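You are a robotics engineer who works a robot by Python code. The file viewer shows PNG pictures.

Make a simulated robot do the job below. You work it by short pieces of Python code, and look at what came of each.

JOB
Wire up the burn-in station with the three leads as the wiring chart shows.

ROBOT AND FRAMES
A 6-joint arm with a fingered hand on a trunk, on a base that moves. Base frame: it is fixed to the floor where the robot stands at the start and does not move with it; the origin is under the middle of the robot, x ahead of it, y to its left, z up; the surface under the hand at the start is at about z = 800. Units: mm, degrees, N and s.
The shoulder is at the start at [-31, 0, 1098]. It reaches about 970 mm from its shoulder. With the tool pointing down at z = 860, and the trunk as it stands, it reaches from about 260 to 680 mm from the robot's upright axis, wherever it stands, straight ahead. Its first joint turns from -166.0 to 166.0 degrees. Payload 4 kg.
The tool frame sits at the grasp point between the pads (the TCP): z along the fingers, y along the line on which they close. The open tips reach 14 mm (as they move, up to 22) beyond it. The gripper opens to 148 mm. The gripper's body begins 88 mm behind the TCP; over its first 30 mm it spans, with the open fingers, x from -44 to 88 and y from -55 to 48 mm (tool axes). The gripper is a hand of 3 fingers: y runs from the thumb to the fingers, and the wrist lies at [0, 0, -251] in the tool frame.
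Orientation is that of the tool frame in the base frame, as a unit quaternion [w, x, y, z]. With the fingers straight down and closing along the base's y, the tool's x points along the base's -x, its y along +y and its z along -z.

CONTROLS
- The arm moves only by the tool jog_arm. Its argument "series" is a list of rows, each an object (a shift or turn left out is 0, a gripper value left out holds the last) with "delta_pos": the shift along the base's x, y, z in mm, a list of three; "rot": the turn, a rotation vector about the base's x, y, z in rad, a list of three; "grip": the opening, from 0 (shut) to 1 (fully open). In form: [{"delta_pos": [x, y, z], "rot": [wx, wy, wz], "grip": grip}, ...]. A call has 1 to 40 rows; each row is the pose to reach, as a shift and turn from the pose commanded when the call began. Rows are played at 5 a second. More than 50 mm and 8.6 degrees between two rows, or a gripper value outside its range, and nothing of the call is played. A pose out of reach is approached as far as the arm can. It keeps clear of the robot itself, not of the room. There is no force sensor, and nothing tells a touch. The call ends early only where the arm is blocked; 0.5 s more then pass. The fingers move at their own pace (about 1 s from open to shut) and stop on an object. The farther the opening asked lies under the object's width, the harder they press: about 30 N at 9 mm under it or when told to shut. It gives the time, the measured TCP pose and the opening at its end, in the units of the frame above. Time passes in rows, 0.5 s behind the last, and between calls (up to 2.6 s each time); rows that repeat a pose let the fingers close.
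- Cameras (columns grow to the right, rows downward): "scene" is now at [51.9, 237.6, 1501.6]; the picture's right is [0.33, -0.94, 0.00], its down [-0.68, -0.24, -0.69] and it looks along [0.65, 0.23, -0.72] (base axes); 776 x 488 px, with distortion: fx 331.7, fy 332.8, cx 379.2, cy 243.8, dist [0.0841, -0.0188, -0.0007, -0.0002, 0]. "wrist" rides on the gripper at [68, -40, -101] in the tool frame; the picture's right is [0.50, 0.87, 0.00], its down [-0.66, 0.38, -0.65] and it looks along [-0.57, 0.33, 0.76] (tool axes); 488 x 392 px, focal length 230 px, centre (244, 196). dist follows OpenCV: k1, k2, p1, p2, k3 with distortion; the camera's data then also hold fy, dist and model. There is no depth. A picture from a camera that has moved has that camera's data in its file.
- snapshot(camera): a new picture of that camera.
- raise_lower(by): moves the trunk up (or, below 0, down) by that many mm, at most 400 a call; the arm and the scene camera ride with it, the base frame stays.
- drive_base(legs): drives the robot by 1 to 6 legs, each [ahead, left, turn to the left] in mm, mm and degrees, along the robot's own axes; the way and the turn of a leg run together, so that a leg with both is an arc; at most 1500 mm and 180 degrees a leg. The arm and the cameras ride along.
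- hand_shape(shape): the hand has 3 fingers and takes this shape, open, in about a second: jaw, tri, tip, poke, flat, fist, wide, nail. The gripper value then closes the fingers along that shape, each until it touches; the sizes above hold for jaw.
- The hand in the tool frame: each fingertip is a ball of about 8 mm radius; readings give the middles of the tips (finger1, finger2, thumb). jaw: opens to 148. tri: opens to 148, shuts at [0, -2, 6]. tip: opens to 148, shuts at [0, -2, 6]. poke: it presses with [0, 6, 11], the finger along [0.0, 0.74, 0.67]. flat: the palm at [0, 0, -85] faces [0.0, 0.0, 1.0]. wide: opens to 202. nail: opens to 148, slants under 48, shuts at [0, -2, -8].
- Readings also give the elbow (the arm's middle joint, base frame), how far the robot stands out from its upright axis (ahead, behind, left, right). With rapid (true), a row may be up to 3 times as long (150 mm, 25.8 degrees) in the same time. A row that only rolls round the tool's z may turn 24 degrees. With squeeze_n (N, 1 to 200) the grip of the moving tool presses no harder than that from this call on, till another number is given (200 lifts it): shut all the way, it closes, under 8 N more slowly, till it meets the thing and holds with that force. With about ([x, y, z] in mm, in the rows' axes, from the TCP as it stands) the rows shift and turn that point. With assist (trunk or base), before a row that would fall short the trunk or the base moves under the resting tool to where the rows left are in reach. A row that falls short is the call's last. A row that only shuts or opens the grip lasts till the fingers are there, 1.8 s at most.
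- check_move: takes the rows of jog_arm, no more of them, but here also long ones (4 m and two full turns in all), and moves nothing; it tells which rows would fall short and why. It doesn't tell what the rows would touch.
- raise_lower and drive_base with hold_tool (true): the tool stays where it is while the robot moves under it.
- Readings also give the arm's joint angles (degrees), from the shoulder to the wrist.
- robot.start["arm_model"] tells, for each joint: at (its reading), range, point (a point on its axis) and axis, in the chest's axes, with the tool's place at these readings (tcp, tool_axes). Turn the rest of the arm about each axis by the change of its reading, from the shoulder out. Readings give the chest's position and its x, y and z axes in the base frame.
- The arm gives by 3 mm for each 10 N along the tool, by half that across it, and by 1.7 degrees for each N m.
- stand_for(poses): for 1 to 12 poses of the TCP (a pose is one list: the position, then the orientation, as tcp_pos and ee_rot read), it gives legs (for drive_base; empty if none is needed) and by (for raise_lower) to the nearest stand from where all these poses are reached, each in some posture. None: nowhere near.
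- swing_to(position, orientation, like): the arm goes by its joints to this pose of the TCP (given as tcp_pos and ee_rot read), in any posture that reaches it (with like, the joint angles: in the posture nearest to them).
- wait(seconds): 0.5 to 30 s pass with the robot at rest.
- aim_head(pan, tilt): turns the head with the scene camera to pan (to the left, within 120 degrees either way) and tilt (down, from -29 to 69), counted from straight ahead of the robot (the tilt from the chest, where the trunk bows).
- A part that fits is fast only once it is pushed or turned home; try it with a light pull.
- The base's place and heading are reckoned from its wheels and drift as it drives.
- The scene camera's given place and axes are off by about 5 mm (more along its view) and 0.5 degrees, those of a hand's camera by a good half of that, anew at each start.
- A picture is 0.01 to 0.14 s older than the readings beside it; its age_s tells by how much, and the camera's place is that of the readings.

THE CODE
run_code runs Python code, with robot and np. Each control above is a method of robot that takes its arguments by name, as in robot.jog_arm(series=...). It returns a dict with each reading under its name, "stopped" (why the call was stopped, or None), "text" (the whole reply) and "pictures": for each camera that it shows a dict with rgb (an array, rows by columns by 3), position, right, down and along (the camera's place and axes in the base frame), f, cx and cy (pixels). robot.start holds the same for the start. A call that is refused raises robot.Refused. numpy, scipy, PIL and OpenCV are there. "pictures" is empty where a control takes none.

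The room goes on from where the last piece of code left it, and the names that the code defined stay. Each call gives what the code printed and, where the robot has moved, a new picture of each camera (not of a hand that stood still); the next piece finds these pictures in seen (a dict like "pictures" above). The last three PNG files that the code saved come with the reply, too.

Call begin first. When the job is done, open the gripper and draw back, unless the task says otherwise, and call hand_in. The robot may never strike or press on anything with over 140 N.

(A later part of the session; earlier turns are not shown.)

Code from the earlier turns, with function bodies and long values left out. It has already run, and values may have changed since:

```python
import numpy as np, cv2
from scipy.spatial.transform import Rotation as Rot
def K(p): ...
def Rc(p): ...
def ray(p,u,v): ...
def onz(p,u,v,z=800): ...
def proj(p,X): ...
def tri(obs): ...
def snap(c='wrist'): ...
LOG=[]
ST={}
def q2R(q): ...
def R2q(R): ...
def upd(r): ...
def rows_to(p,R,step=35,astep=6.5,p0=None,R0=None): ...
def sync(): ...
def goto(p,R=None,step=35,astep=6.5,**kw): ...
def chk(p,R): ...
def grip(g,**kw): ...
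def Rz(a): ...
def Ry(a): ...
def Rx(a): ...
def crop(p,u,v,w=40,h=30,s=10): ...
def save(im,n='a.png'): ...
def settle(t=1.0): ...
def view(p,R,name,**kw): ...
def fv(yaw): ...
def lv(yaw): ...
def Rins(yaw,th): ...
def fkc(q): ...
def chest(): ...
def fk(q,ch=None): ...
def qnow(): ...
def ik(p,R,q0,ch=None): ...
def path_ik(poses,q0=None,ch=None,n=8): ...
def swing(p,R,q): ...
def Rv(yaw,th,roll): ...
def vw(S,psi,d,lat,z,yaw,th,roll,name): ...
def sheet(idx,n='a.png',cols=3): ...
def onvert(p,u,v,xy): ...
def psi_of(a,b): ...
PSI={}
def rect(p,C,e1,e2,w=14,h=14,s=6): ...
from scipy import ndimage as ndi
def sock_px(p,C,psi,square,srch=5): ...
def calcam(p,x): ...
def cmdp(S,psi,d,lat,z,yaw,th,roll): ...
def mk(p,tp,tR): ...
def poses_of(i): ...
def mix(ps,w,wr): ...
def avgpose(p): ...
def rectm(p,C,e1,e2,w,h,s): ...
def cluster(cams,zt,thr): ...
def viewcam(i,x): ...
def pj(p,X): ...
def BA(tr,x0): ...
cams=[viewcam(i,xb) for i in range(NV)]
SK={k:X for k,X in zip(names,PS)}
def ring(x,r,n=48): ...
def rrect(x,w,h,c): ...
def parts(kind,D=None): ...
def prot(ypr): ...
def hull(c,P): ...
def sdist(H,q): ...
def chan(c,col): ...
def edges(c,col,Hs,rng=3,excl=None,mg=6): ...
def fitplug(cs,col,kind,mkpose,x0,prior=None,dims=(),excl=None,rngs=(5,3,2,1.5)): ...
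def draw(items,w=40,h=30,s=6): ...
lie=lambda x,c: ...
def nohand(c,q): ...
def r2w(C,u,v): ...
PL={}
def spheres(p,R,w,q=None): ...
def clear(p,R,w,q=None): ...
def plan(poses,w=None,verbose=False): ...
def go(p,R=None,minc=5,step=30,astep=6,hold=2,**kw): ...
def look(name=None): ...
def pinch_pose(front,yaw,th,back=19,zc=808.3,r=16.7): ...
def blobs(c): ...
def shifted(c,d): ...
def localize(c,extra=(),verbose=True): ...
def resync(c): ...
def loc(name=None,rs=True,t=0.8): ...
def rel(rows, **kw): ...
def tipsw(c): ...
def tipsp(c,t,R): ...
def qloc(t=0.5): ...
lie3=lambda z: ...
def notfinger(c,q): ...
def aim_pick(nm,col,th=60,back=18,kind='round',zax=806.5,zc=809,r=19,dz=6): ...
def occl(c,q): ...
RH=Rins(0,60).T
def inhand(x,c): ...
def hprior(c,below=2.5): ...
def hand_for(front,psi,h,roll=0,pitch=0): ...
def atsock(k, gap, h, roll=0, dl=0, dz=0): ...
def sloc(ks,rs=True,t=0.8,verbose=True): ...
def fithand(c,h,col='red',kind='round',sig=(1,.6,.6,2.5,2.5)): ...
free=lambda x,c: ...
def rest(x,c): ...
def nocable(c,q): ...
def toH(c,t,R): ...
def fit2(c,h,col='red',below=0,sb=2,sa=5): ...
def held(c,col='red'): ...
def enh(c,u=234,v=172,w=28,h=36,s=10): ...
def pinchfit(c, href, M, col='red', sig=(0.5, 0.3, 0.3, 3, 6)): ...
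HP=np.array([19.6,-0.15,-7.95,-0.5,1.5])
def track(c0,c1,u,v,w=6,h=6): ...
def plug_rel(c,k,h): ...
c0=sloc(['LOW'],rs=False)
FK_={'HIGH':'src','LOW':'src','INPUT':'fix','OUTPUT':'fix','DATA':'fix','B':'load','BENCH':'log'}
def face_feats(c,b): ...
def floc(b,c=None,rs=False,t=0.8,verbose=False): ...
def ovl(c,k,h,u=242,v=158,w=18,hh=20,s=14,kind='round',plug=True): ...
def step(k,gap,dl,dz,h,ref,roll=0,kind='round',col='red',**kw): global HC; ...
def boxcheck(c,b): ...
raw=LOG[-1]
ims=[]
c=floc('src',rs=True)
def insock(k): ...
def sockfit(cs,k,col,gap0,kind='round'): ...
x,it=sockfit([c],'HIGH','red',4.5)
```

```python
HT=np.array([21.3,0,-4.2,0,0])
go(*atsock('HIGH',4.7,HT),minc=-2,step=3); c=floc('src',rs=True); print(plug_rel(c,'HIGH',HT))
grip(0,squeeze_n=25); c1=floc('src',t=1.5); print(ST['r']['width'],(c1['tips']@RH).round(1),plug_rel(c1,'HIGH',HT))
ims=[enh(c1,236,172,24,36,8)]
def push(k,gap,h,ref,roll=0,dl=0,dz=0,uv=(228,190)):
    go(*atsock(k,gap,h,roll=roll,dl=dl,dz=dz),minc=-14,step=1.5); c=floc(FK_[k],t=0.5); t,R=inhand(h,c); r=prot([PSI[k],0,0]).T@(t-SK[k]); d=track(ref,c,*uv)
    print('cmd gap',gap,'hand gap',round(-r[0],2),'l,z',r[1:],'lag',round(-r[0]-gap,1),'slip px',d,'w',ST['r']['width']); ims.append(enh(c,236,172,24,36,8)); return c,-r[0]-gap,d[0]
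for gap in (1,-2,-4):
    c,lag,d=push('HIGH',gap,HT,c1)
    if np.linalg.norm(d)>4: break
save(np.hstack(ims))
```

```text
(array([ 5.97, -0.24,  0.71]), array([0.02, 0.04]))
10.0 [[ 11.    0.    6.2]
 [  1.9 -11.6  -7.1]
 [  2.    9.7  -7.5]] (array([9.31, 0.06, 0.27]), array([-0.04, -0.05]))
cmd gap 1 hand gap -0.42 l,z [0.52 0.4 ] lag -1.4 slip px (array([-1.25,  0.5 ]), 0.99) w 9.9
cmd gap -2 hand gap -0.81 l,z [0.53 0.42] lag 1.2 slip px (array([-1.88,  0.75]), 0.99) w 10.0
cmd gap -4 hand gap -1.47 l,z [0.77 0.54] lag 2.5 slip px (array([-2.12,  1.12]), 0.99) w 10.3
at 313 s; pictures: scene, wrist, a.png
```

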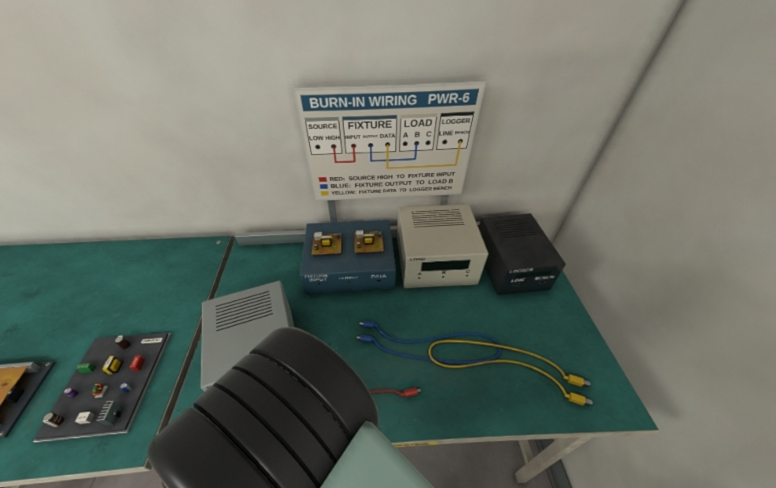

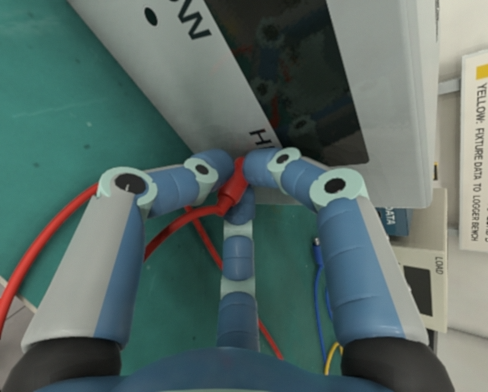

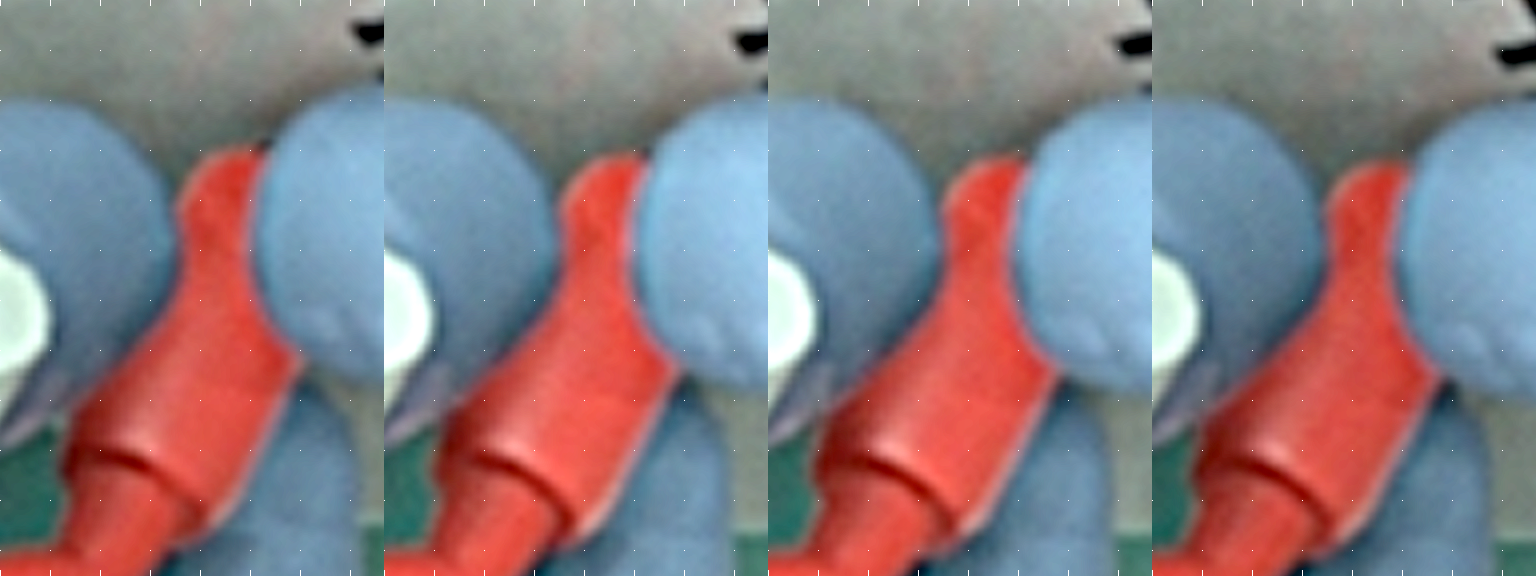

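```python
go(*atsock('HIGH',-0.5,HT),minc=-14,step=1.5); grip(34/148); settle(1)
go(*atsock('HIGH',8,HT),minc=-14,step=3); c=floc('src',rs=True)
def sockfit(cs,k,col,gap0,kind='round',sl=0.05):
    x,sd,it,e=fitplug(cs,col,kind,insock(k),[gap0,0,0,0,0],prior=lambda x:np.r_[x[1:3]/4,x[3:5]/sl],excl=occl,rngs=(5,3,2,1.5)); print('gap,yaw,pitch,l,z',x,sd,round(e,2)); return x,it
prev=[k for k in LOG[-8:] if k['tips'][0,0]>20]; print(len(prev))
x,it0=sockfit(prev[:1],'HIGH','red',4.5)
x,it=sockfit([c],'HIGH','red',3.5); save(np.hstack([draw(it,35,35,8),enh(c,238,165,35,35,8)]))
```

```text
3
gap,yaw,pitch,l,z [ 4.65  3.3   5.77  0.01 -0.24] [0.19 0.9  1.3  0.05 0.13] 0.17
gap,yaw,pitch,l,z [ 4.45  1.59  1.28 -0.01 -0.06] [0.17 0.77 1.05 0.05 0.08] 0.16
at 318 s; pictures: scene, wrist, a.png
```

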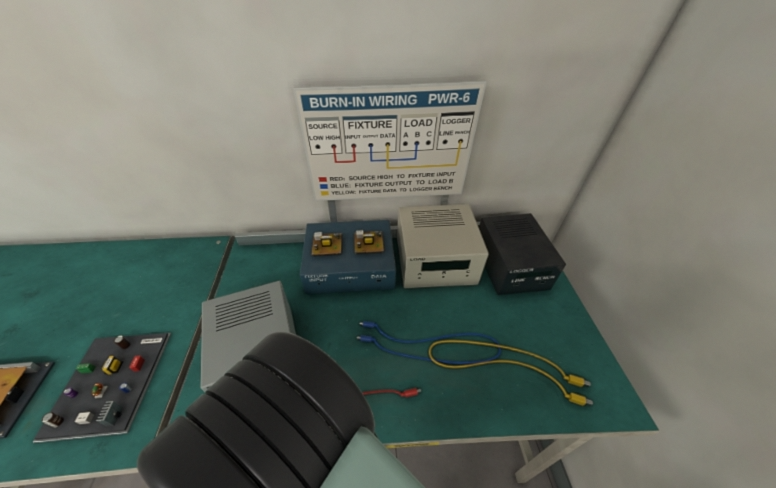

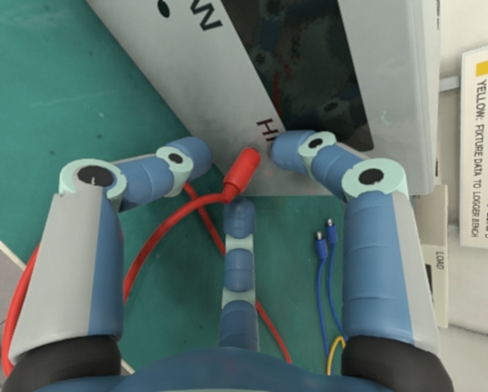

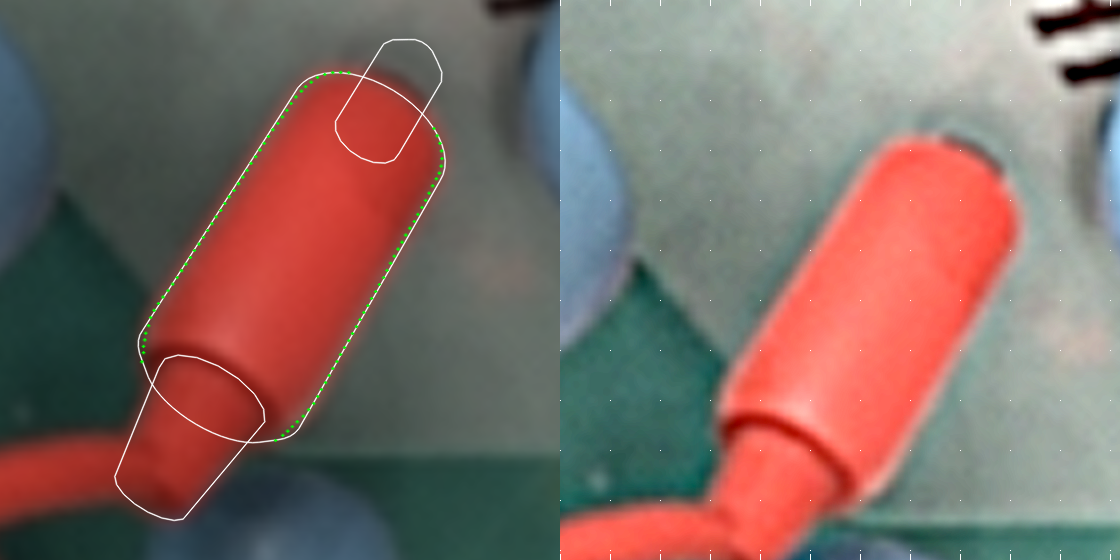

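```python
HT2=np.array([25.0,0,-4.2,0,0])
go(*atsock('HIGH',4.3,HT2),minc=-2,step=3); c=floc('src',rs=True); print(plug_rel(c,'HIGH',HT2))
go(*atsock('HIGH',4.3,HT2),minc=-2,step=3)
grip(0,squeeze_n=6); c1=floc('src',t=2); print(ST['r']['width'],(c1['tips']@RH).round(1).tolist(),plug_rel(c1,'HIGH',HT2))
ims=[enh(c1,236,172,24,36,8)]
go(*atsock('HIGH',1.5,HT2),minc=-14,step=1.5,squeeze_n=25); c1=floc('src',t=1); print(ST['r']['width'],(c1['tips']@RH).round(1).tolist(),plug_rel(c1,'HIGH',HT2)); ims.append(enh(c1,236,172,24,36,8))
for gap in (-3,-6,-9):
    c,lag,d=push('HIGH',gap,HT2,c1,uv=(230,187)); boxcheck(c,'src')
    if np.linalg.norm(d)>4.5 or lag>7: break
save(np.hstack(ims))
```

```text
(array([ 6.13,  0.97, -0.24]), array([0.05, 0.01]))
10.1 [[12.1, -0.6, 9.0], [2.2, -11.4, -7.8], [2.3, 11.1, -8.6]] (array([ 5.49, -0.54, -0.07]), array([-0.05,  0.04]))
10.4 [[10.4, -0.4, 7.2], [0.6, -10.7, -7.0], [1.0, 9.8, -7.3]] (array([ 6.72, -0.57,  1.58]), array([-0.04,  0.31]))
cmd gap -3 hand gap 2.13 l,z [-0.6   1.97] lag 5.1 slip px (array([-0.5,  0.5]), 1.0) w 10.4
face px offset vs bench [ 0.08 -0.39] 5
clock: 328.6
tcp_pos: [294.1, 538.7, 851.5]
ee_rot: [-0.04, 0.71, 0.494, 0.5]
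width: 10.5
shape: jaw
fingertips: [[9.8, 6.4, 4.7], [-10.3, 6.4, 4.0], [0.5, -12.1, 5.3]]
joint angles: [-75.2, 56.2, 0.0, 120.6, 38.6, -62.1, 53.5]
elbow: [148.2, 347.5, 1319.0]
joints allow a turn about the tool's z of: [120.0, -220.0]
trunk travel left (down, up): [-300.0, 17.0]
robot x, y, heading: [61.1, 25.3, -0.2]
stands out: [260.0, 260.0, 540.0, 260.0]
chest position: [13.4, 23.8, 1154.3]
chest axes: [[0.995, -0.0003, -0.0996], [0.0004, 1.0, 0.0013], [0.0996, -0.0013, 0.995]]
head pan, tilt: [19.5, 46.1]
Traceback (most recent call last):
  File "code56", line 9, in <module>
    c,lag,d=push('HIGH',gap,HT2,c1,uv=(230,187)); boxcheck(c,'src')
            ~~~~^^^^^^^^^^^^^^^^^^^^^^^^^^^^^^^^
  File "code54", line 7, in push
    go(*atsock(k,gap,h,roll=roll,dl=dl,dz=dz),minc=-14,step=1.5); c=floc(FK_[k],t=0.5); t,R=inhand(h,c); r=prot([PSI[k],0,0]).T@(t-SK[k]); d=track(ref,c,*uv)
    ~~^^^^^^^^^^^^^^^^^^^^^^^^^^^^^^^^^^^^^^^^^^^^^^^^^^^^^^^^^^
  File "code21", line 41, in go
    if r.get('stopped') or np.linalg.norm(e)>7: print(r['text']); sync(); raise RuntimeError(f'stopped/err {e}')
                                                                          ^^^^^^^^^^^^^^^^^^^^^^^^^^^^^^^^^^^^^^
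RuntimeError: stopped/err [-5.83 -4.99  2.34]
at 329 s; pictures: scene, wrist
```

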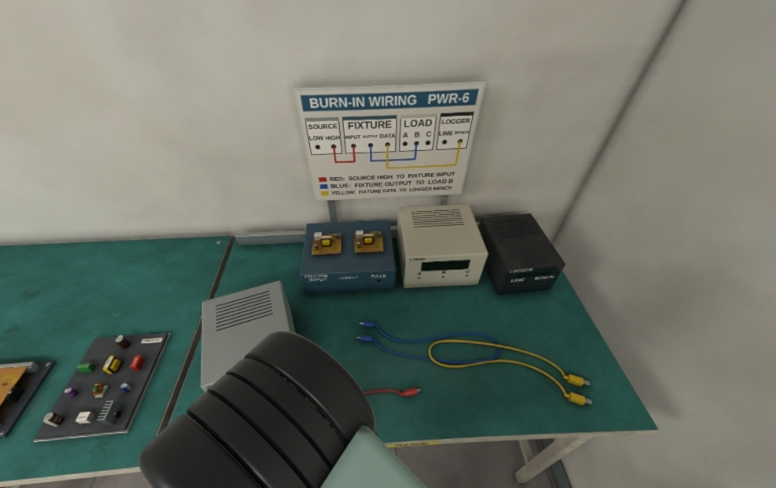

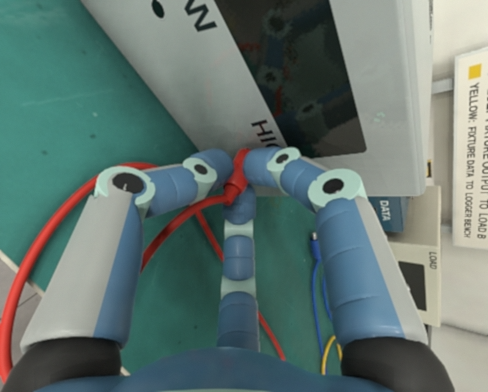

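```python
ST['cp'],ST['cR']=atsock('HIGH',-6,HT2)
def go(p,R=None,minc=5,step=30,astep=6,hold=2,maxe=7,**kw):
    R=ST['cR'] if R is None else R; p=np.array(p,float)
    worst,bad=plan([(p,R)])
    if bad or worst[0]<minc: raise RuntimeError(f'unsafe {worst} {bad}')
    rows=rows_to(p,R,step,astep)
    while rows:
        part=rows[:36]; r=upd(robot.jog_arm(series=part+([part[-1]]*hold if len(rows)<=36 else []),**kw))
        ST['cp']=ST['cp']+np.array(part[-1]['delta_pos']); ST['cR']=Rot.from_rotvec(part[-1]['rot']).as_matrix()@ST['cR']
        e=ST['p']-ST['cp']
        if r.get('stopped'): print(r['text']); sync(); raise RuntimeError(f'stopped {e}')
        if np.linalg.norm(e)>maxe: raise RuntimeError(f'err {e} (command kept)')
        rows=rows_to(p,R,step,astep) if len(rows)>36 else []
    return r
def push(k,gap,h,ref,roll=0,dl=0,dz=0,uv=(228,190),**kw):
    go(*atsock(k,gap,h,roll=roll,dl=dl,dz=dz),minc=-20,step=1.5,maxe=14,**kw); c=floc(FK_[k],t=0.5); t,R=inhand(h,c); r=prot([PSI[k],0,0]).T@(t-SK[k]); d=track(ref,c,*uv)
    print('cmd gap',gap,'hand gap',round(-r[0],2),'l,z',r[1:],'lag',round(-r[0]-gap,1),'slip px',d,'w',ST['r']['width']); ims.append(enh(c,236,172,24,36,8)); return c,-r[0]-gap,d[0]
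c,lag,d=push('HIGH',-6,HT2,c1,uv=(230,187)); boxcheck(c,'src')
c,lag,d=push('HIGH',0,HT2,c1,uv=(230,187)); boxcheck(c,'src')
save(np.hstack(ims))
```

```text
cmd gap -6 hand gap 1.61 l,z [-0.41  2.45] lag 7.6 slip px (array([-1.  ,  0.75]), 1.0) w 10.5
face px offset vs bench [ 0.18 -0.14] 5
cmd gap 0 hand gap 2.15 l,z [-0.47  2.04] lag 2.2 slip px (array([-0.38,  0.25]), 1.0) w 10.4
face px offset vs bench [-0.16 -0.23] 5
at 332 s; pictures: scene, wrist, a.png
```

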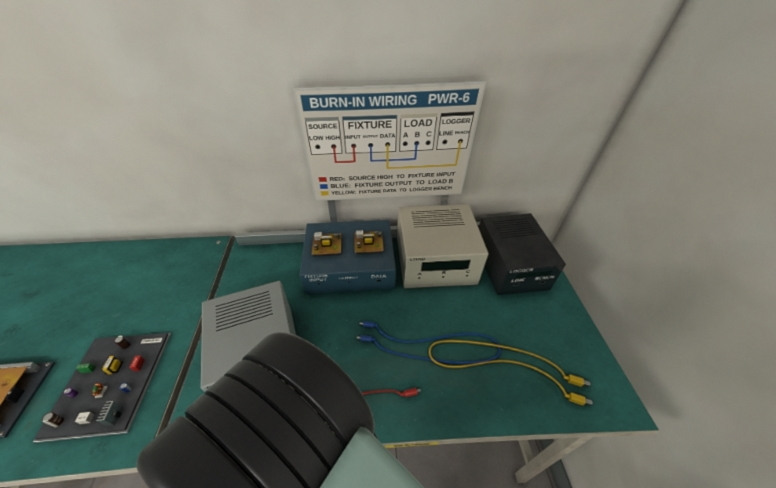

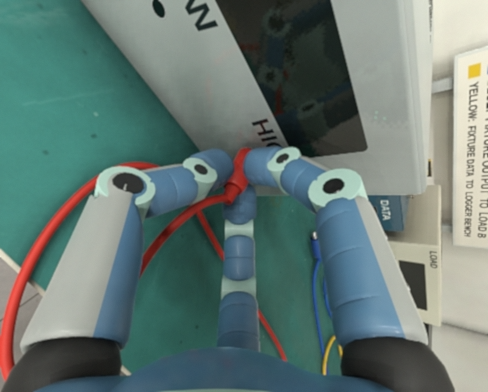

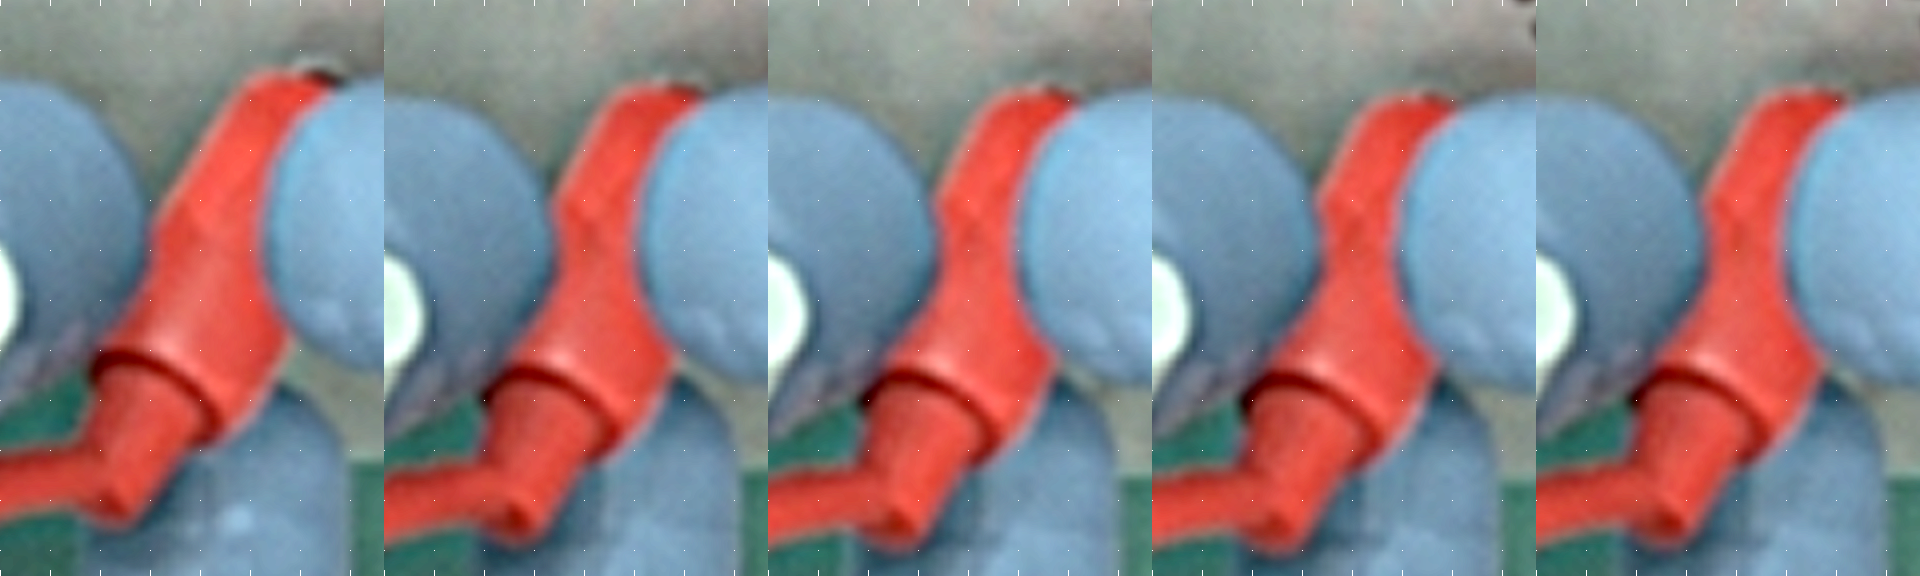

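```python
go(*atsock('HIGH',2.5,HT2),minc=-14,step=1.5); grip(34/148); settle(1)
go(*atsock('HIGH',6,HT2),minc=-14,step=3); c=floc('src',rs=True); x,it=sockfit([c],'HIGH','red',3.5); a=draw(it,35,35,7)
def Htri(th,s):
    p=np.radians(60-th); C=np.array([4.8,0,-2.75]); return np.r_[C+s*np.array([np.cos(p),0,np.sin(p)])+[0,0,-1.3*np.cos(np.radians(th))/0.5*0.7],0,60-th]
HT3=Htri(80,20); print(HT3); print(plan([atsock('HIGH',x[0],HT3)],verbose=True))
go(*atsock('HIGH',x[0],HT3),minc=-2,step=3,astep=3); c=floc('src',rs=True); x,it=sockfit([c],'HIGH','red',3.5); print(plug_rel(c,'HIGH',HT3))
save(np.hstack([a,draw(it,35,35,7)]))
```

```text
gap,yaw,pitch,l,z [ 4.04  1.85  1.39 -0.07 -0.01] [0.18 0.78 1.05 0.06 0.05] 0.14
[ 23.59   0.    -9.91   0.   -20.  ]
[291.73 536.98 846.2 ] [-77.  70. 116.  38. -89.  60.] 6.6 ('f1tip', 'src') None
((np.float64(6.5549537328963225), 'f1tip', 'src'), None)
gap,yaw,pitch,l,z [ 4.3  -1.73 -3.22 -0.29 -0.02] [0.22 0.53 0.48 0.1  0.05] 0.19
(array([5.19, 0.35, 0.41]), array([-0.04, -0.25]))
at 339 s; pictures: scene, wrist, a.png
```

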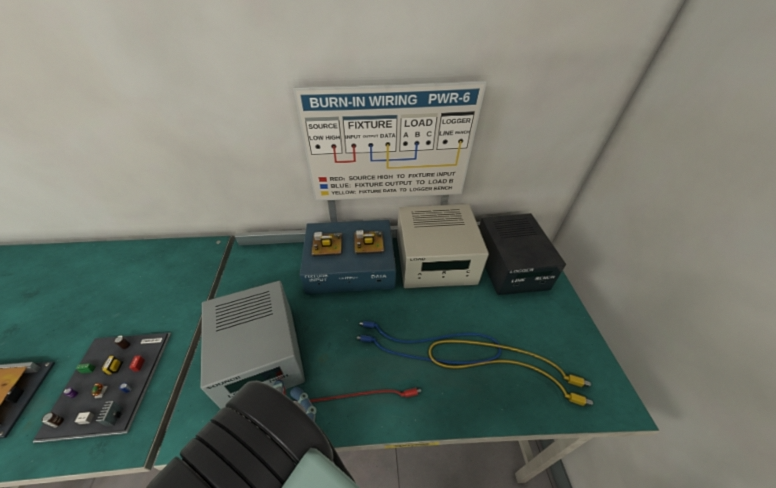

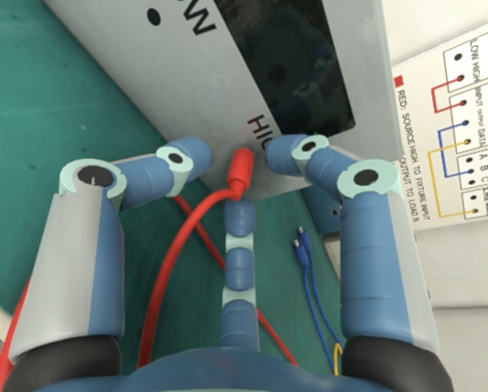

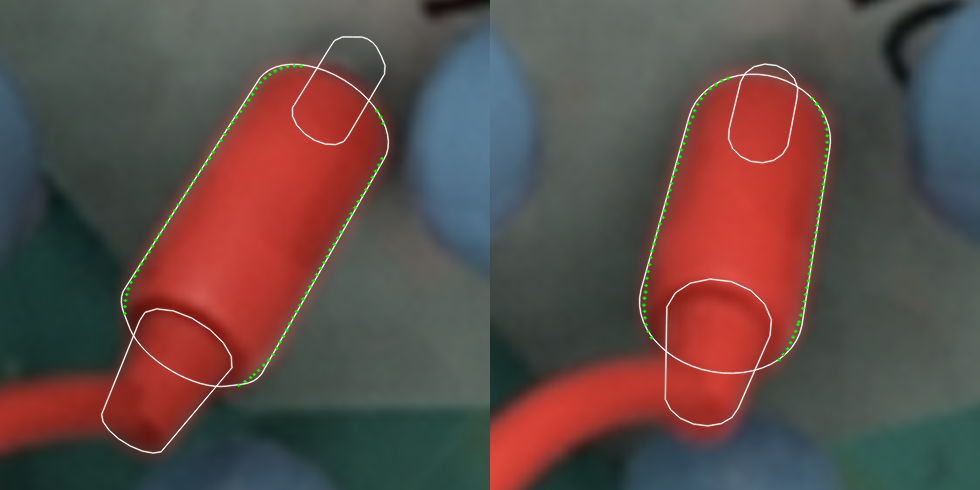

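```python
go(*atsock('HIGH',4.1,HT3),minc=-2,step=3)
grip(0,squeeze_n=6); c1=floc('src',t=2); print(ST['r']['width'],(c1['tips']@RH).round(1).tolist(),plug_rel(c1,'HIGH',HT3))
ims=[enh(c1,236,172,24,36,8)]
c1,lag,d=push('HIGH',2,HT3,c1,uv=(238,186),squeeze_n=14)
for gap in (-1,-3.5,-6):
    c,lag,d=push('HIGH',gap,HT3,c1,uv=(238,186))
    if np.linalg.norm(d)>4.5 or lag>7: break
boxcheck(c,'src'); save(np.hstack(ims))
```

```text
8.8 [[11.3, -0.3, 7.5], [2.1, -9.1, -7.9], [2.9, 11.7, -8.8]] (array([ 5.2 , -0.08,  0.02]), array([-0.08,  0.1 ]))
cmd gap 2 hand gap 3.71 l,z [-0.52  0.13] lag 1.7 slip px (array([1.5, 1. ]), 1.0) w 9.2
cmd gap -1 hand gap 3.06 l,z [-0.04  0.41] lag 4.1 slip px (array([0.12, 0.75]), 1.0) w 9.3
cmd gap -3.5 hand gap 2.13 l,z [-0.17  0.19] lag 5.6 slip px (array([0.12, 1.12]), 0.99) w 9.4
cmd gap -6 hand gap -1.59 l,z [-0.05 -0.13] lag 4.4 slip px (array([-0.12,  1.  ]), 1.0) w 10.1
face px offset vs bench [ 1.1  -0.29] 6
at 350 s; pictures: scene, wrist, a.png
```

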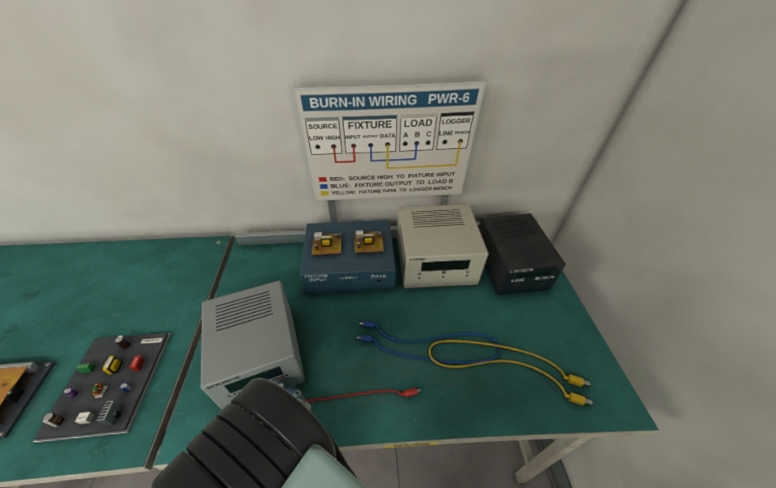

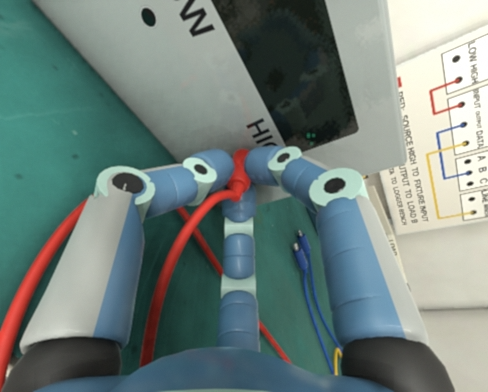

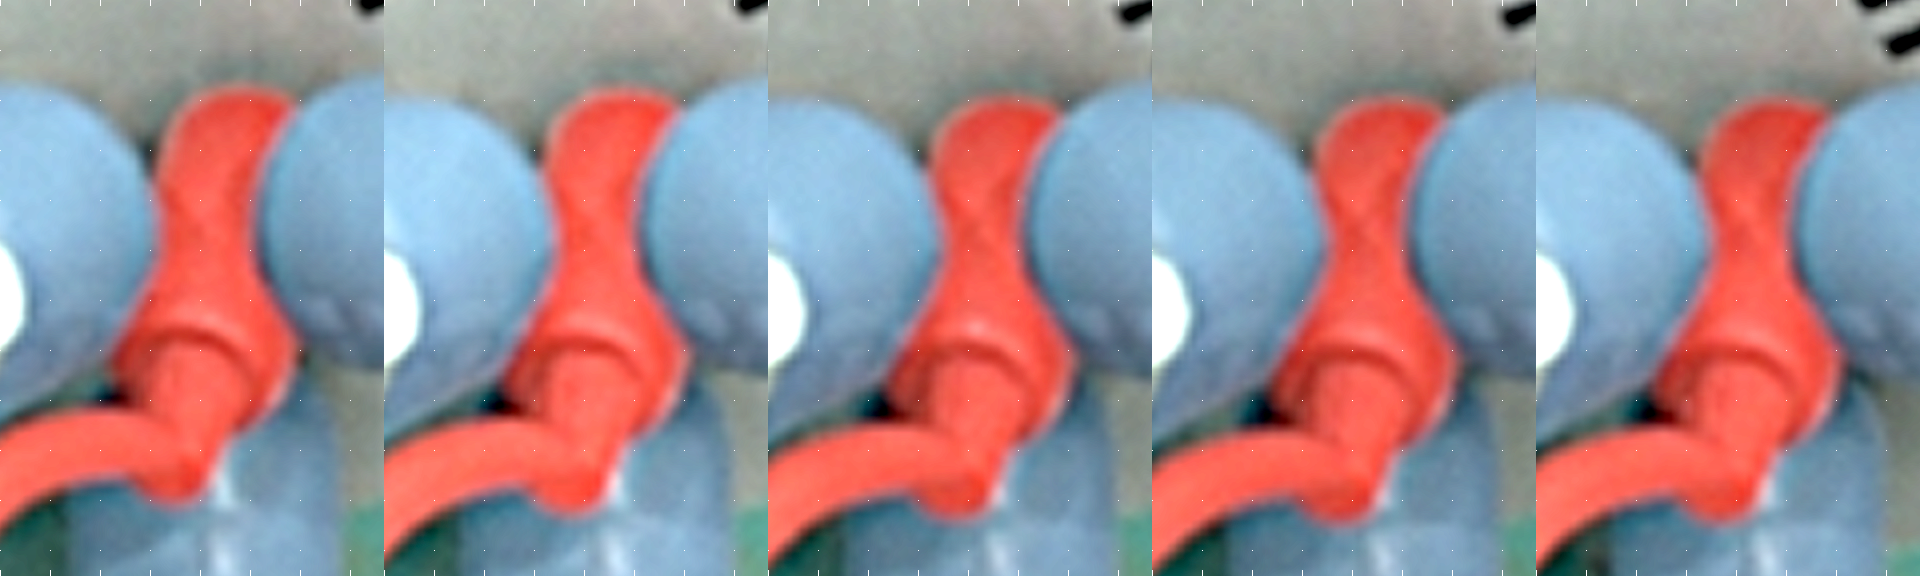

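```python
ims=[]
c,lag,d=push('HIGH',-8,HT3,c1,uv=(238,186))
c,lag,d=push('HIGH',-1,HT3,c1,uv=(238,186))
grip(34/148); settle(1)
go(*atsock('HIGH',6,HT2),minc=-14,step=3,astep=3); c=floc('src',rs=True); x,it=sockfit([c],'HIGH','red',0.5); boxcheck(c,'src'); save(np.hstack([draw(it,35,35,8),enh(c,245,155,35,35,8)]))
```

```text
cmd gap -8 hand gap -1.94 l,z [-0.02  0.  ] lag 6.1 slip px (array([-0.25,  1.62]), 0.99) w 9.8
cmd gap -1 hand gap -0.84 l,z [-0.18 -0.69] lag 0.2 slip px (array([0.38, 0.5 ]), 1.0) w 9.3
gap,yaw,pitch,l,z [-0.35  2.44  3.98 -0.14 -0.  ] [0.25 0.94 1.23 0.08 0.05] 0.14
face px offset vs bench [ 0.62 -0.51] 4
at 358 s; pictures: scene, wrist, a.png
```

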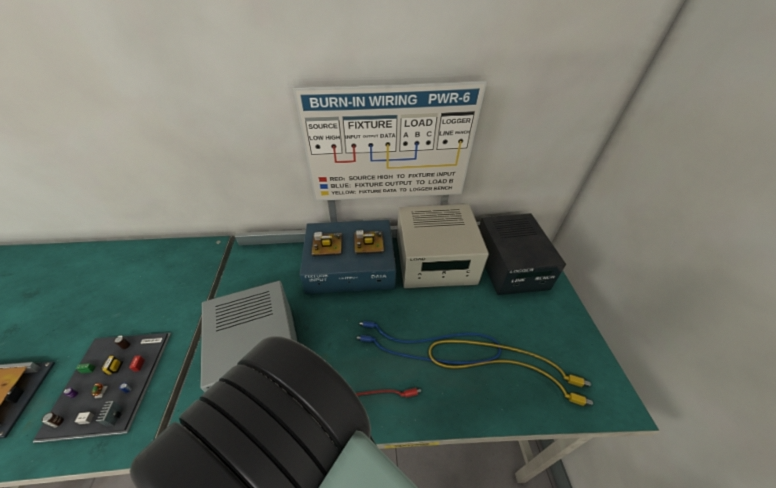

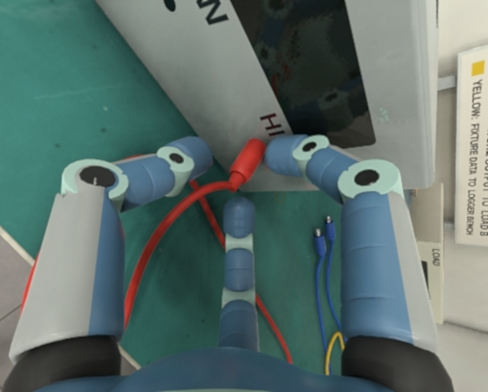

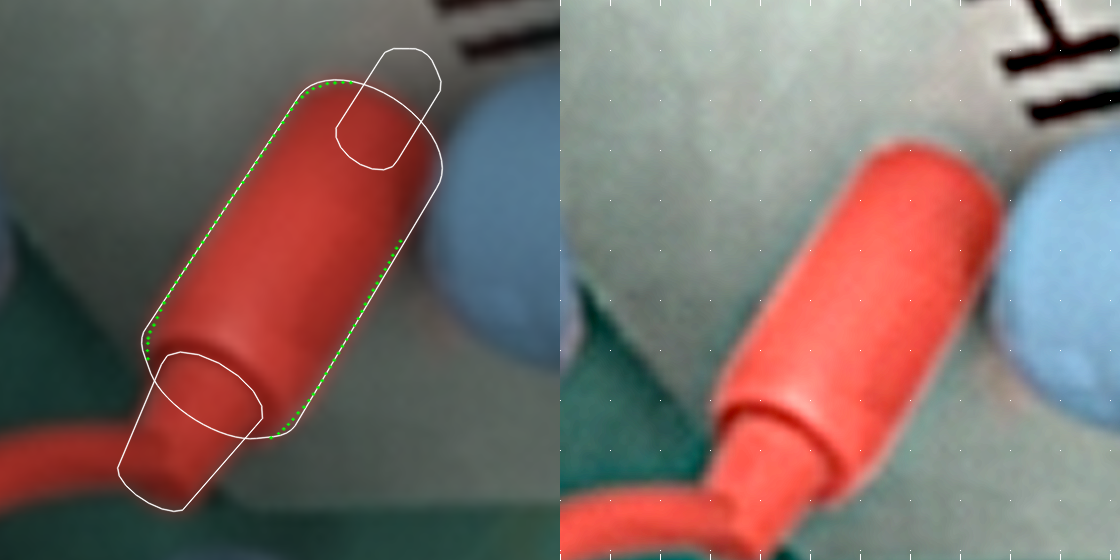

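```python
p,R=atsock('HIGH',25,HT2)
g,Rg=pinch_pose(PL['red1'],PL['red1'][3],58,zc=809,r=19,back=19)
W=[(p+[0,0,10],R),(p+[0,0,60],R),([330,440,940],Rins(10,58)),([400,350,940],Rins(-30,58)),(g+[0,0,90],Rg),(g+[0,0,25],Rg)]
print(plan(W+[(g+[0,0,3],Rg)],verbose=True))
for w in W[:4]: go(*w,minc=3,step=20)
c=loc(); s=dict(robot.snapshot(camera='scene')['pictures']['scene'])
```

```text
[275.94 524.06 859.16] [-78.  55. 125.  40. -64.  55.] 24.3 ('f1tip', 'src') None
[275.94 524.06 909.16] [-78.  47. 128.  43. -60.  52.] 24.3 ('f1tip', 'src') None
[330. 440. 940.] [-78.  41. 126.  75. -60.  45.] 27.4 ('f1tip', 'src') None
[400. 350. 940.] [-68.  45. 111. 107. -68.  37.] 62.1 ('thkn', 'src') None
[393.75 297.06 910.24] [-61.  52.  98. 128. -78.  39.] 77.3 ('fl2', 'src') None
[393.75 297.06 845.24] [-60.  61.  94. 127. -75.  43.] 23.5 ('f2tip', 'table') None
[393.75 297.06 823.24] [-60.  64.  92. 126. -74.  44.] 1.5 ('f2tip', 'table') None
((np.float64(1.477056913934689), 'f2tip', 'table'), None)
loc n 14 shift [ 0.56 -0.54 -0.09 -0.01  0.01  0.05] med 0.07
  true-cmd [ 0.84 -0.7  -0.12] [ 0.07 -0.    0.16]
at 364 s; pictures: scene, wrist
```

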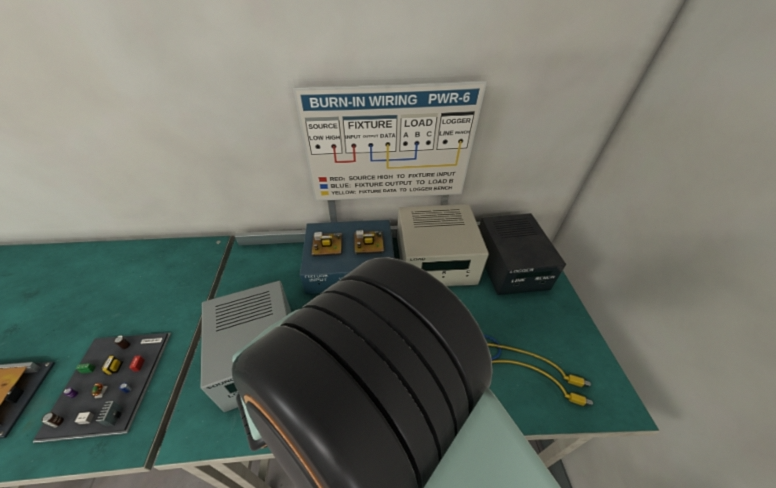

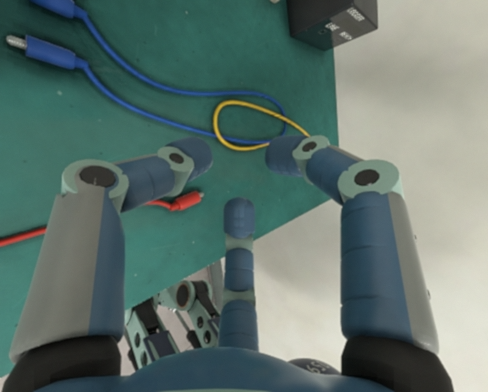

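```python
def ortho(c,C,w,h,s=2.5,z=802.1,grid=20):
    im,m,_=rectm(c,np.array([C[0],C[1],z],float),np.array([0,-1.,0]),np.array([-1.,0,0]),w,h,s); im=im.copy()
    for X in np.arange(np.ceil((C[0]-h)/grid)*grid,C[0]+h,grid):
        for Y in np.arange(np.ceil((C[1]-w)/grid)*grid,C[1]+w,grid):
            u,v=int((C[1]+w-Y)*s),int((C[0]+h-X)*s); cv2.circle(im,(u,v),1,(255,255,255),-1)
            if X%(2*grid)==0 and Y%(2*grid)==0 and (X%(4*grid)==0 and Y%(4*grid)==0): cv2.putText(im,f'{X:.0f},{Y:.0f}',(u+3,v-3),0,0.4,(255,255,0),1)
    return im
def strand(c,col,P0,P1,n=7,half=9,z=802.1):
    P0,P1=np.array(P0,float),np.array(P1,float); d=(P1-P0)/np.linalg.norm(P1-P0); nn=np.array([-d[1],d[0]]); g=chan(c,col); out=[]
    ts=np.arange(-half,half,.2)
    for t in np.linspace(0,1,n):
        X=np.c_[P0+(P1-P0)*t+ts[:,None]*nn,np.full(len(ts),z)]; uv=pj(c,X); pr=ndi.map_coordinates(g,[uv[:,1],uv[:,0]],order=1); w=np.clip(pr-(pr.max()+np.median(pr))/2,0,None); out.append((X[:,:2]*w[:,None]).sum(0)/w.sum())
    return np.array(out)
save(np.vstack([ortho(c,[480,340],160,100,3),ortho(cams[19],[480,340],160,100,3)]))
```

```text
at 364 s; pictures: a.png
```

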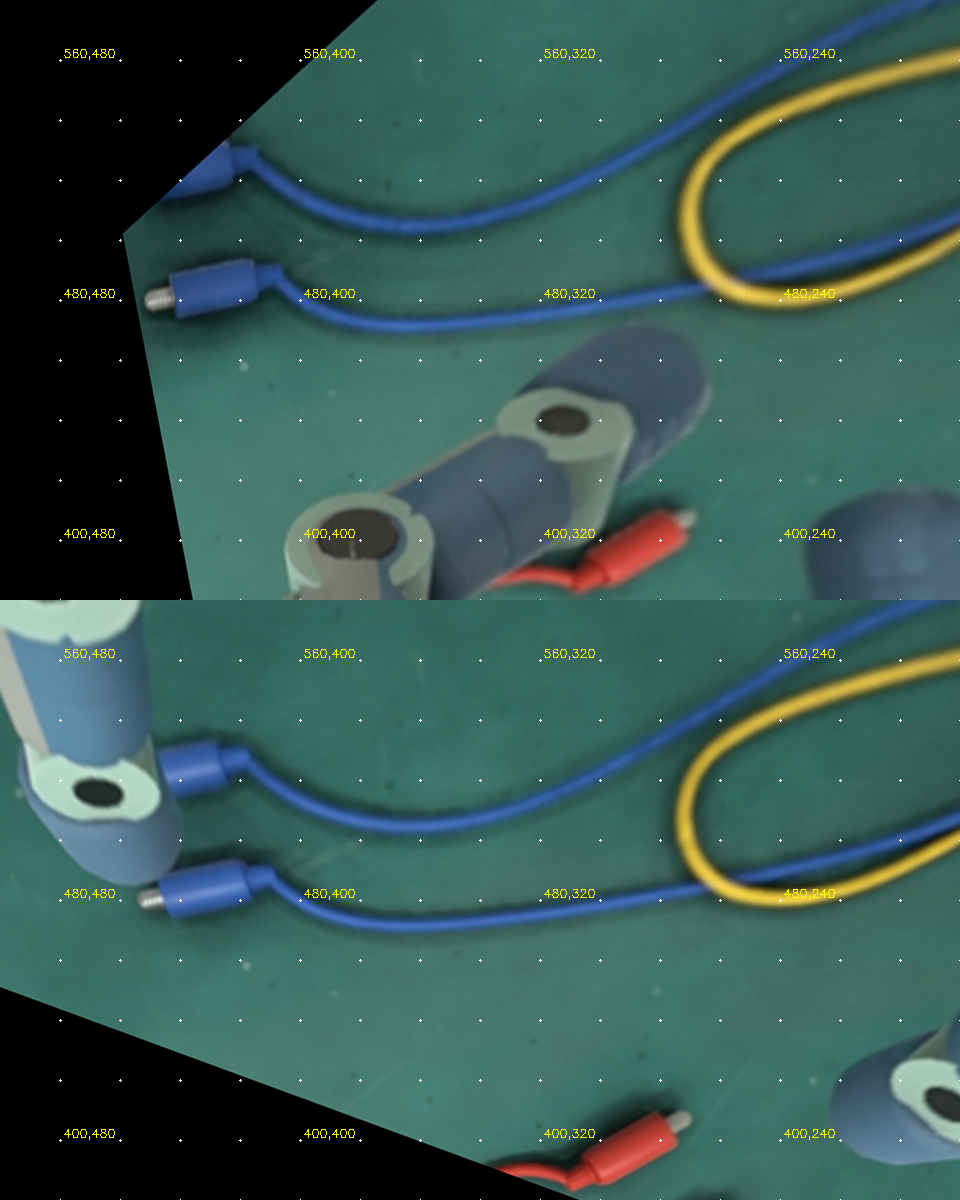

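```python
sp=strand(c,'blue',[474,345],[482,290]); print(sp)
TH=54
for y in (305,):
    X=np.array([np.interp(y,sp[::-1,1],sp[::-1,0]),y,806.5]); gs,Rs_=pinch_pose(X,-62,TH,back=0,zc=809,r=14); q,_=ik(gs,Rs_,qnow()); print(X,q,[(round(a,1),b,c_) for a,b,c_ in clear(gs,Rs_,14,q) if c_!='table'][:3])
grip(30/148)
g,Rg=pinch_pose(PL['red1'],PL['red1'][3],TH,zc=809,r=19,back=20)
go(g+[0,0,90],Rg); go(g+[0,0,30],Rg); c=loc(); save(aim_pick('red1','red',th=TH,back=20,dz=7))
```

```text
[[472.46 344.78]
 [473.37 335.55]
 [474.44 326.34]
 [475.62 317.15]
 [476.97 307.99]
 [478.52 298.85]
 [480.04 289.71]]
[477.48 305.   806.5 ] [-52.45  66.22  80.33 125.18 -73.09  33.55] [(np.float64(10.7), 'wrist', 'src'), (np.float64(48.3), 'fl2', 'src'), (np.float64(57.1), 'fore', 'src')]
loc n 12 shift [ 1.06  0.7   0.04 -0.08 -0.02 -0.04] med 0.09
  true-cmd [ 0.82  1.41 -0.57] [-0.26 -0.31 -0.01]
loc n 10 shift [ 1.37 -0.34  0.12 -0.02 -0.    0.11] med 0.11
  true-cmd [-0.15 -0.8   0.07] [ 0.19 -0.11  0.03]
fit [403.28 280.64 -57.65] [0.08 0.09 0.29] 0.1 was [403.07 280.45 807.09 -60.71  26.33   6.47]
at 371 s; pictures: scene, wrist, a.png
```

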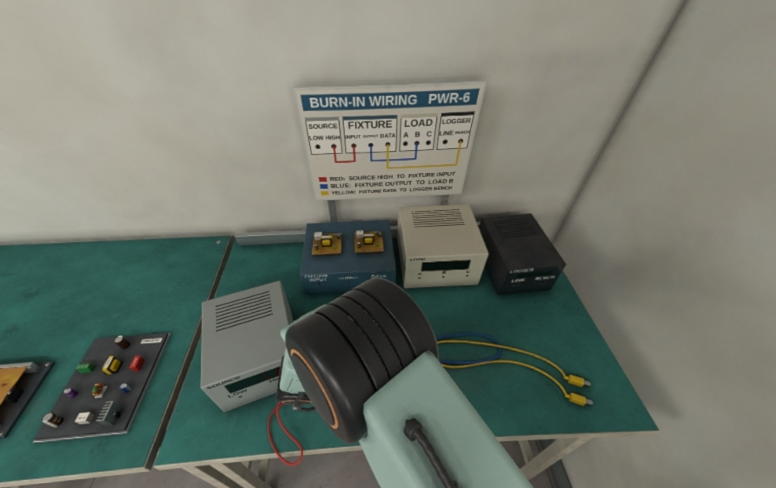

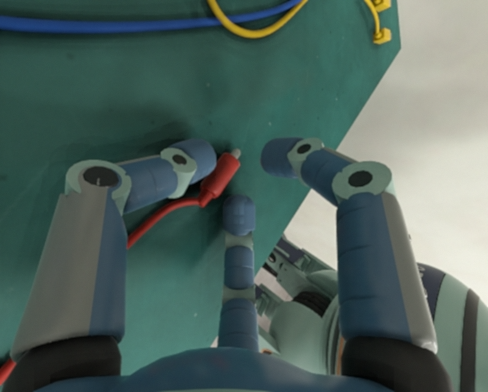

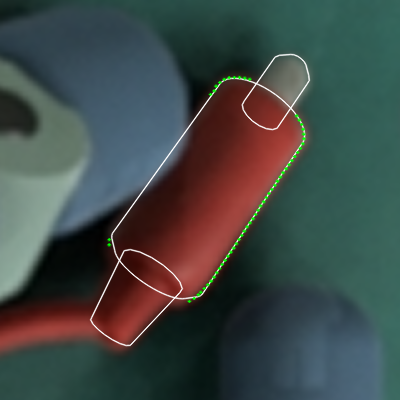

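```python
def pinch(nm,th,back=20,wc=11,sq=6,lift=10,zc=809,r=19,w1=23):
    yaw=PL[nm][3]; Rp=prot([yaw,0,0]); g,Rg=pinch_pose(PL[nm],yaw,th,zc=zc,r=r,back=back)
    go(g+[0,0,3],Rg,minc=-3); c=loc(); print(tipsp(c,PL[nm][:3],Rp).round(1).tolist())
    rel([(g+[0,0,0.5],w1),(g+[0,0,-0.5],None),(g+[0,0,-1],None)],squeeze_n=sq); c=loc(rs=False,t=1.5); print(ST['r']['width'],tipsp(c,PL[nm][:3],Rp).round(1).tolist())
    rel([(g+[0,0,-2],wc),(g+[0,0,-2.7],None),(g+[0,0,-2.7],None)]); cA=loc(rs=False,t=2); print(ST['r']['width'],tipsp(cA,PL[nm][:3],Rp).round(1).tolist())
    go(g+[0,0,lift],Rg,minc=-10,step=3); c=loc(); print(ST['r']['width'],(c['tips']@RH).round(1).tolist())
    save(np.hstack([enh(cA,s=8),enh(c,s=8)])); return cA,c
PL['red1']=np.array([403.15,280.55,806.5,-60.0])
cA,c=pinch('red1',TH,back=20.5)
h0=toH(cA,PL['red1'][:3],prot([-60,0,0])); print(h0); x,it=fit2(c,h0,below=2.5); save(draw(it,35,35,8),'b.png')
```

```text
loc n 10 shift [ 0.25 -0.14 -0.29 -0.02 -0.02 -0.03] med 0.14
  true-cmd [-0.07 -0.09  0.2 ] [ 0.07  0.23 -0.23]
[[-1.6, -1.6, 31.7], [-21.5, -20.0, 3.8], [-22.0, 20.3, 4.6]]
loc n 11 shift [-0.41 -0.15  0.14 -0.02  0.04  0.01] med 0.1
  true-cmd [-0.22  0.16  0.83] [ 0.    0.1  -0.04]
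23.7 [[-3.5, 0.8, 25.4], [-21.0, -17.8, 2.1], [-21.6, 15.8, 2.1]]
loc n 11 shift [ 0.22  0.83  0.59 -0.02 -0.02 -0.02] med 0.08
  true-cmd [-0.02 -0.04  0.44] [-0.02  0.14 -0.04]
13.8 [[-12.2, 0.7, 17.5], [-19.6, -13.0, 3.5], [-19.4, 11.3, 3.1]]
loc n 10 shift [ 0.73  0.62  0.18 -0.06 -0.    0.13] med 0.06
  true-cmd [-0.5  -0.21  0.67] [-0.36  0.15  0.29]
12.2 [[7.1, -0.3, 5.6], [1.1, -12.0, -8.5], [1.0, 10.6, -9.0]]
[20.87  0.19 -9.24  0.27  6.23]
inhand [20.7   0.27 -9.    2.55  8.04] [0.44 0.34 0.59 1.27 1.97] 0.07 32 tips in plug frame [[-11.5, -0.0, 16.4], [-19.9, -11.4, 3.3], [-19.0, 11.2, 2.7]]
at 380 s; pictures: scene, wrist, a.png, b.png
```

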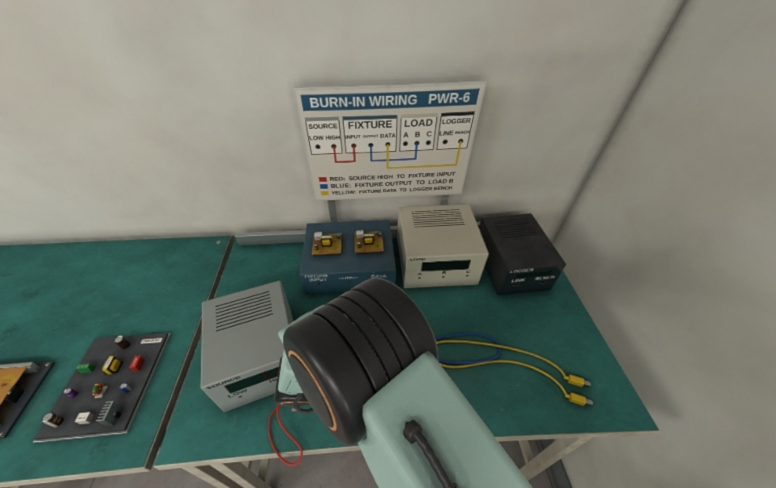

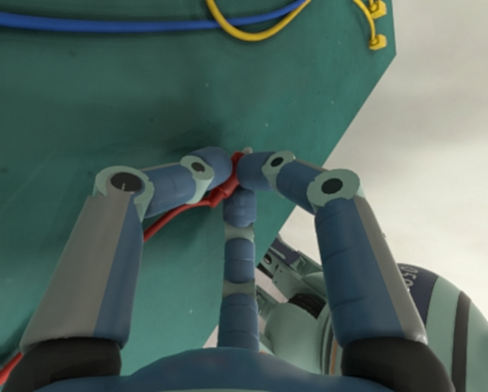

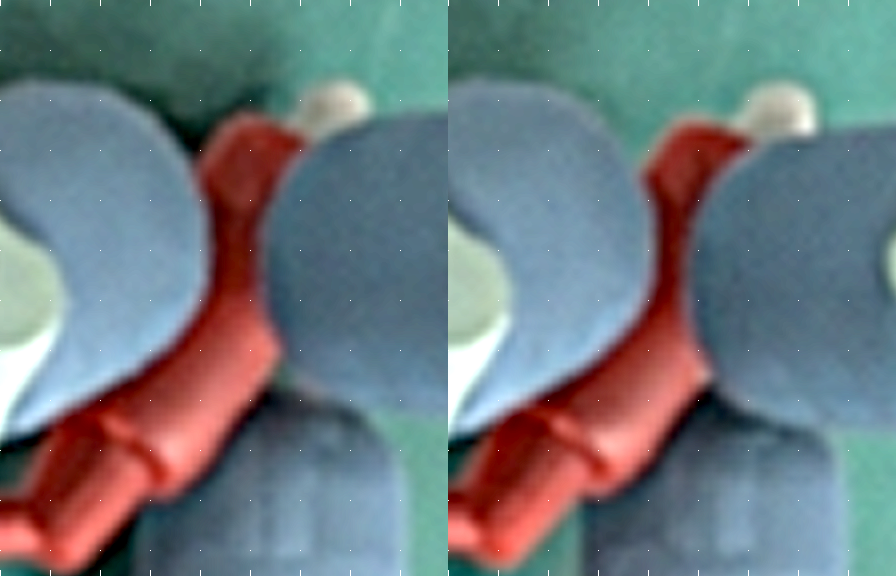

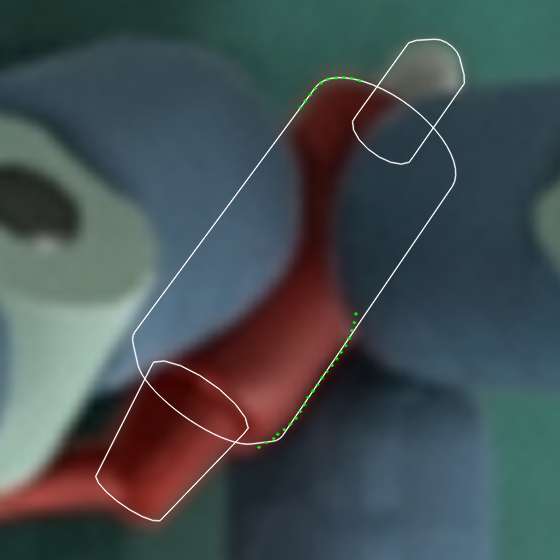

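```python
HP=np.array([20.8,0.1,-9.3,0.3,6.5])
X=np.array([477.5,305,0]); yw=-62
def over(X,yw,z,h,back=18): return hand_for(np.r_[X[:2],z]+back*fv(yw),yw,h)
go(*over(X,yw,819,HP),step=6,astep=2,minc=0); c=loc(); print(held(c),ST['r']['width'])
sp2=strand(c,'blue',[480,290],[483,278],n=3); print(sp2)
go(*over(X,yw,813,HP),step=2,minc=-3); c=loc(); print(held(c),ST['r']['width'])
t,R=inhand(HP,c); print(t-18*R[:,0]); save(enh(c,234,172,45,50,7))
```

```text
loc n 15 shift [ 0.15  0.65  0.31  0.03 -0.03  0.04] med 0.22
  true-cmd [0.2  0.23 0.07] [ 0.26 -0.   -0.12]
0.5471428571428572 12.0
[[481.32 290.33]
 [485.46 284.99]
 [475.1  276.02]]
loc n 14 shift [ 0.35  0.3  -0.12 -0.07  0.07  0.  ] med 0.08
  true-cmd [-0.08 -0.01 -0.47] [ 0.17  0.06 -0.18]
0.36857142857142855 11.8
[477.41 305.02 812.52]
at 387 s; pictures: scene, wrist, a.png
```

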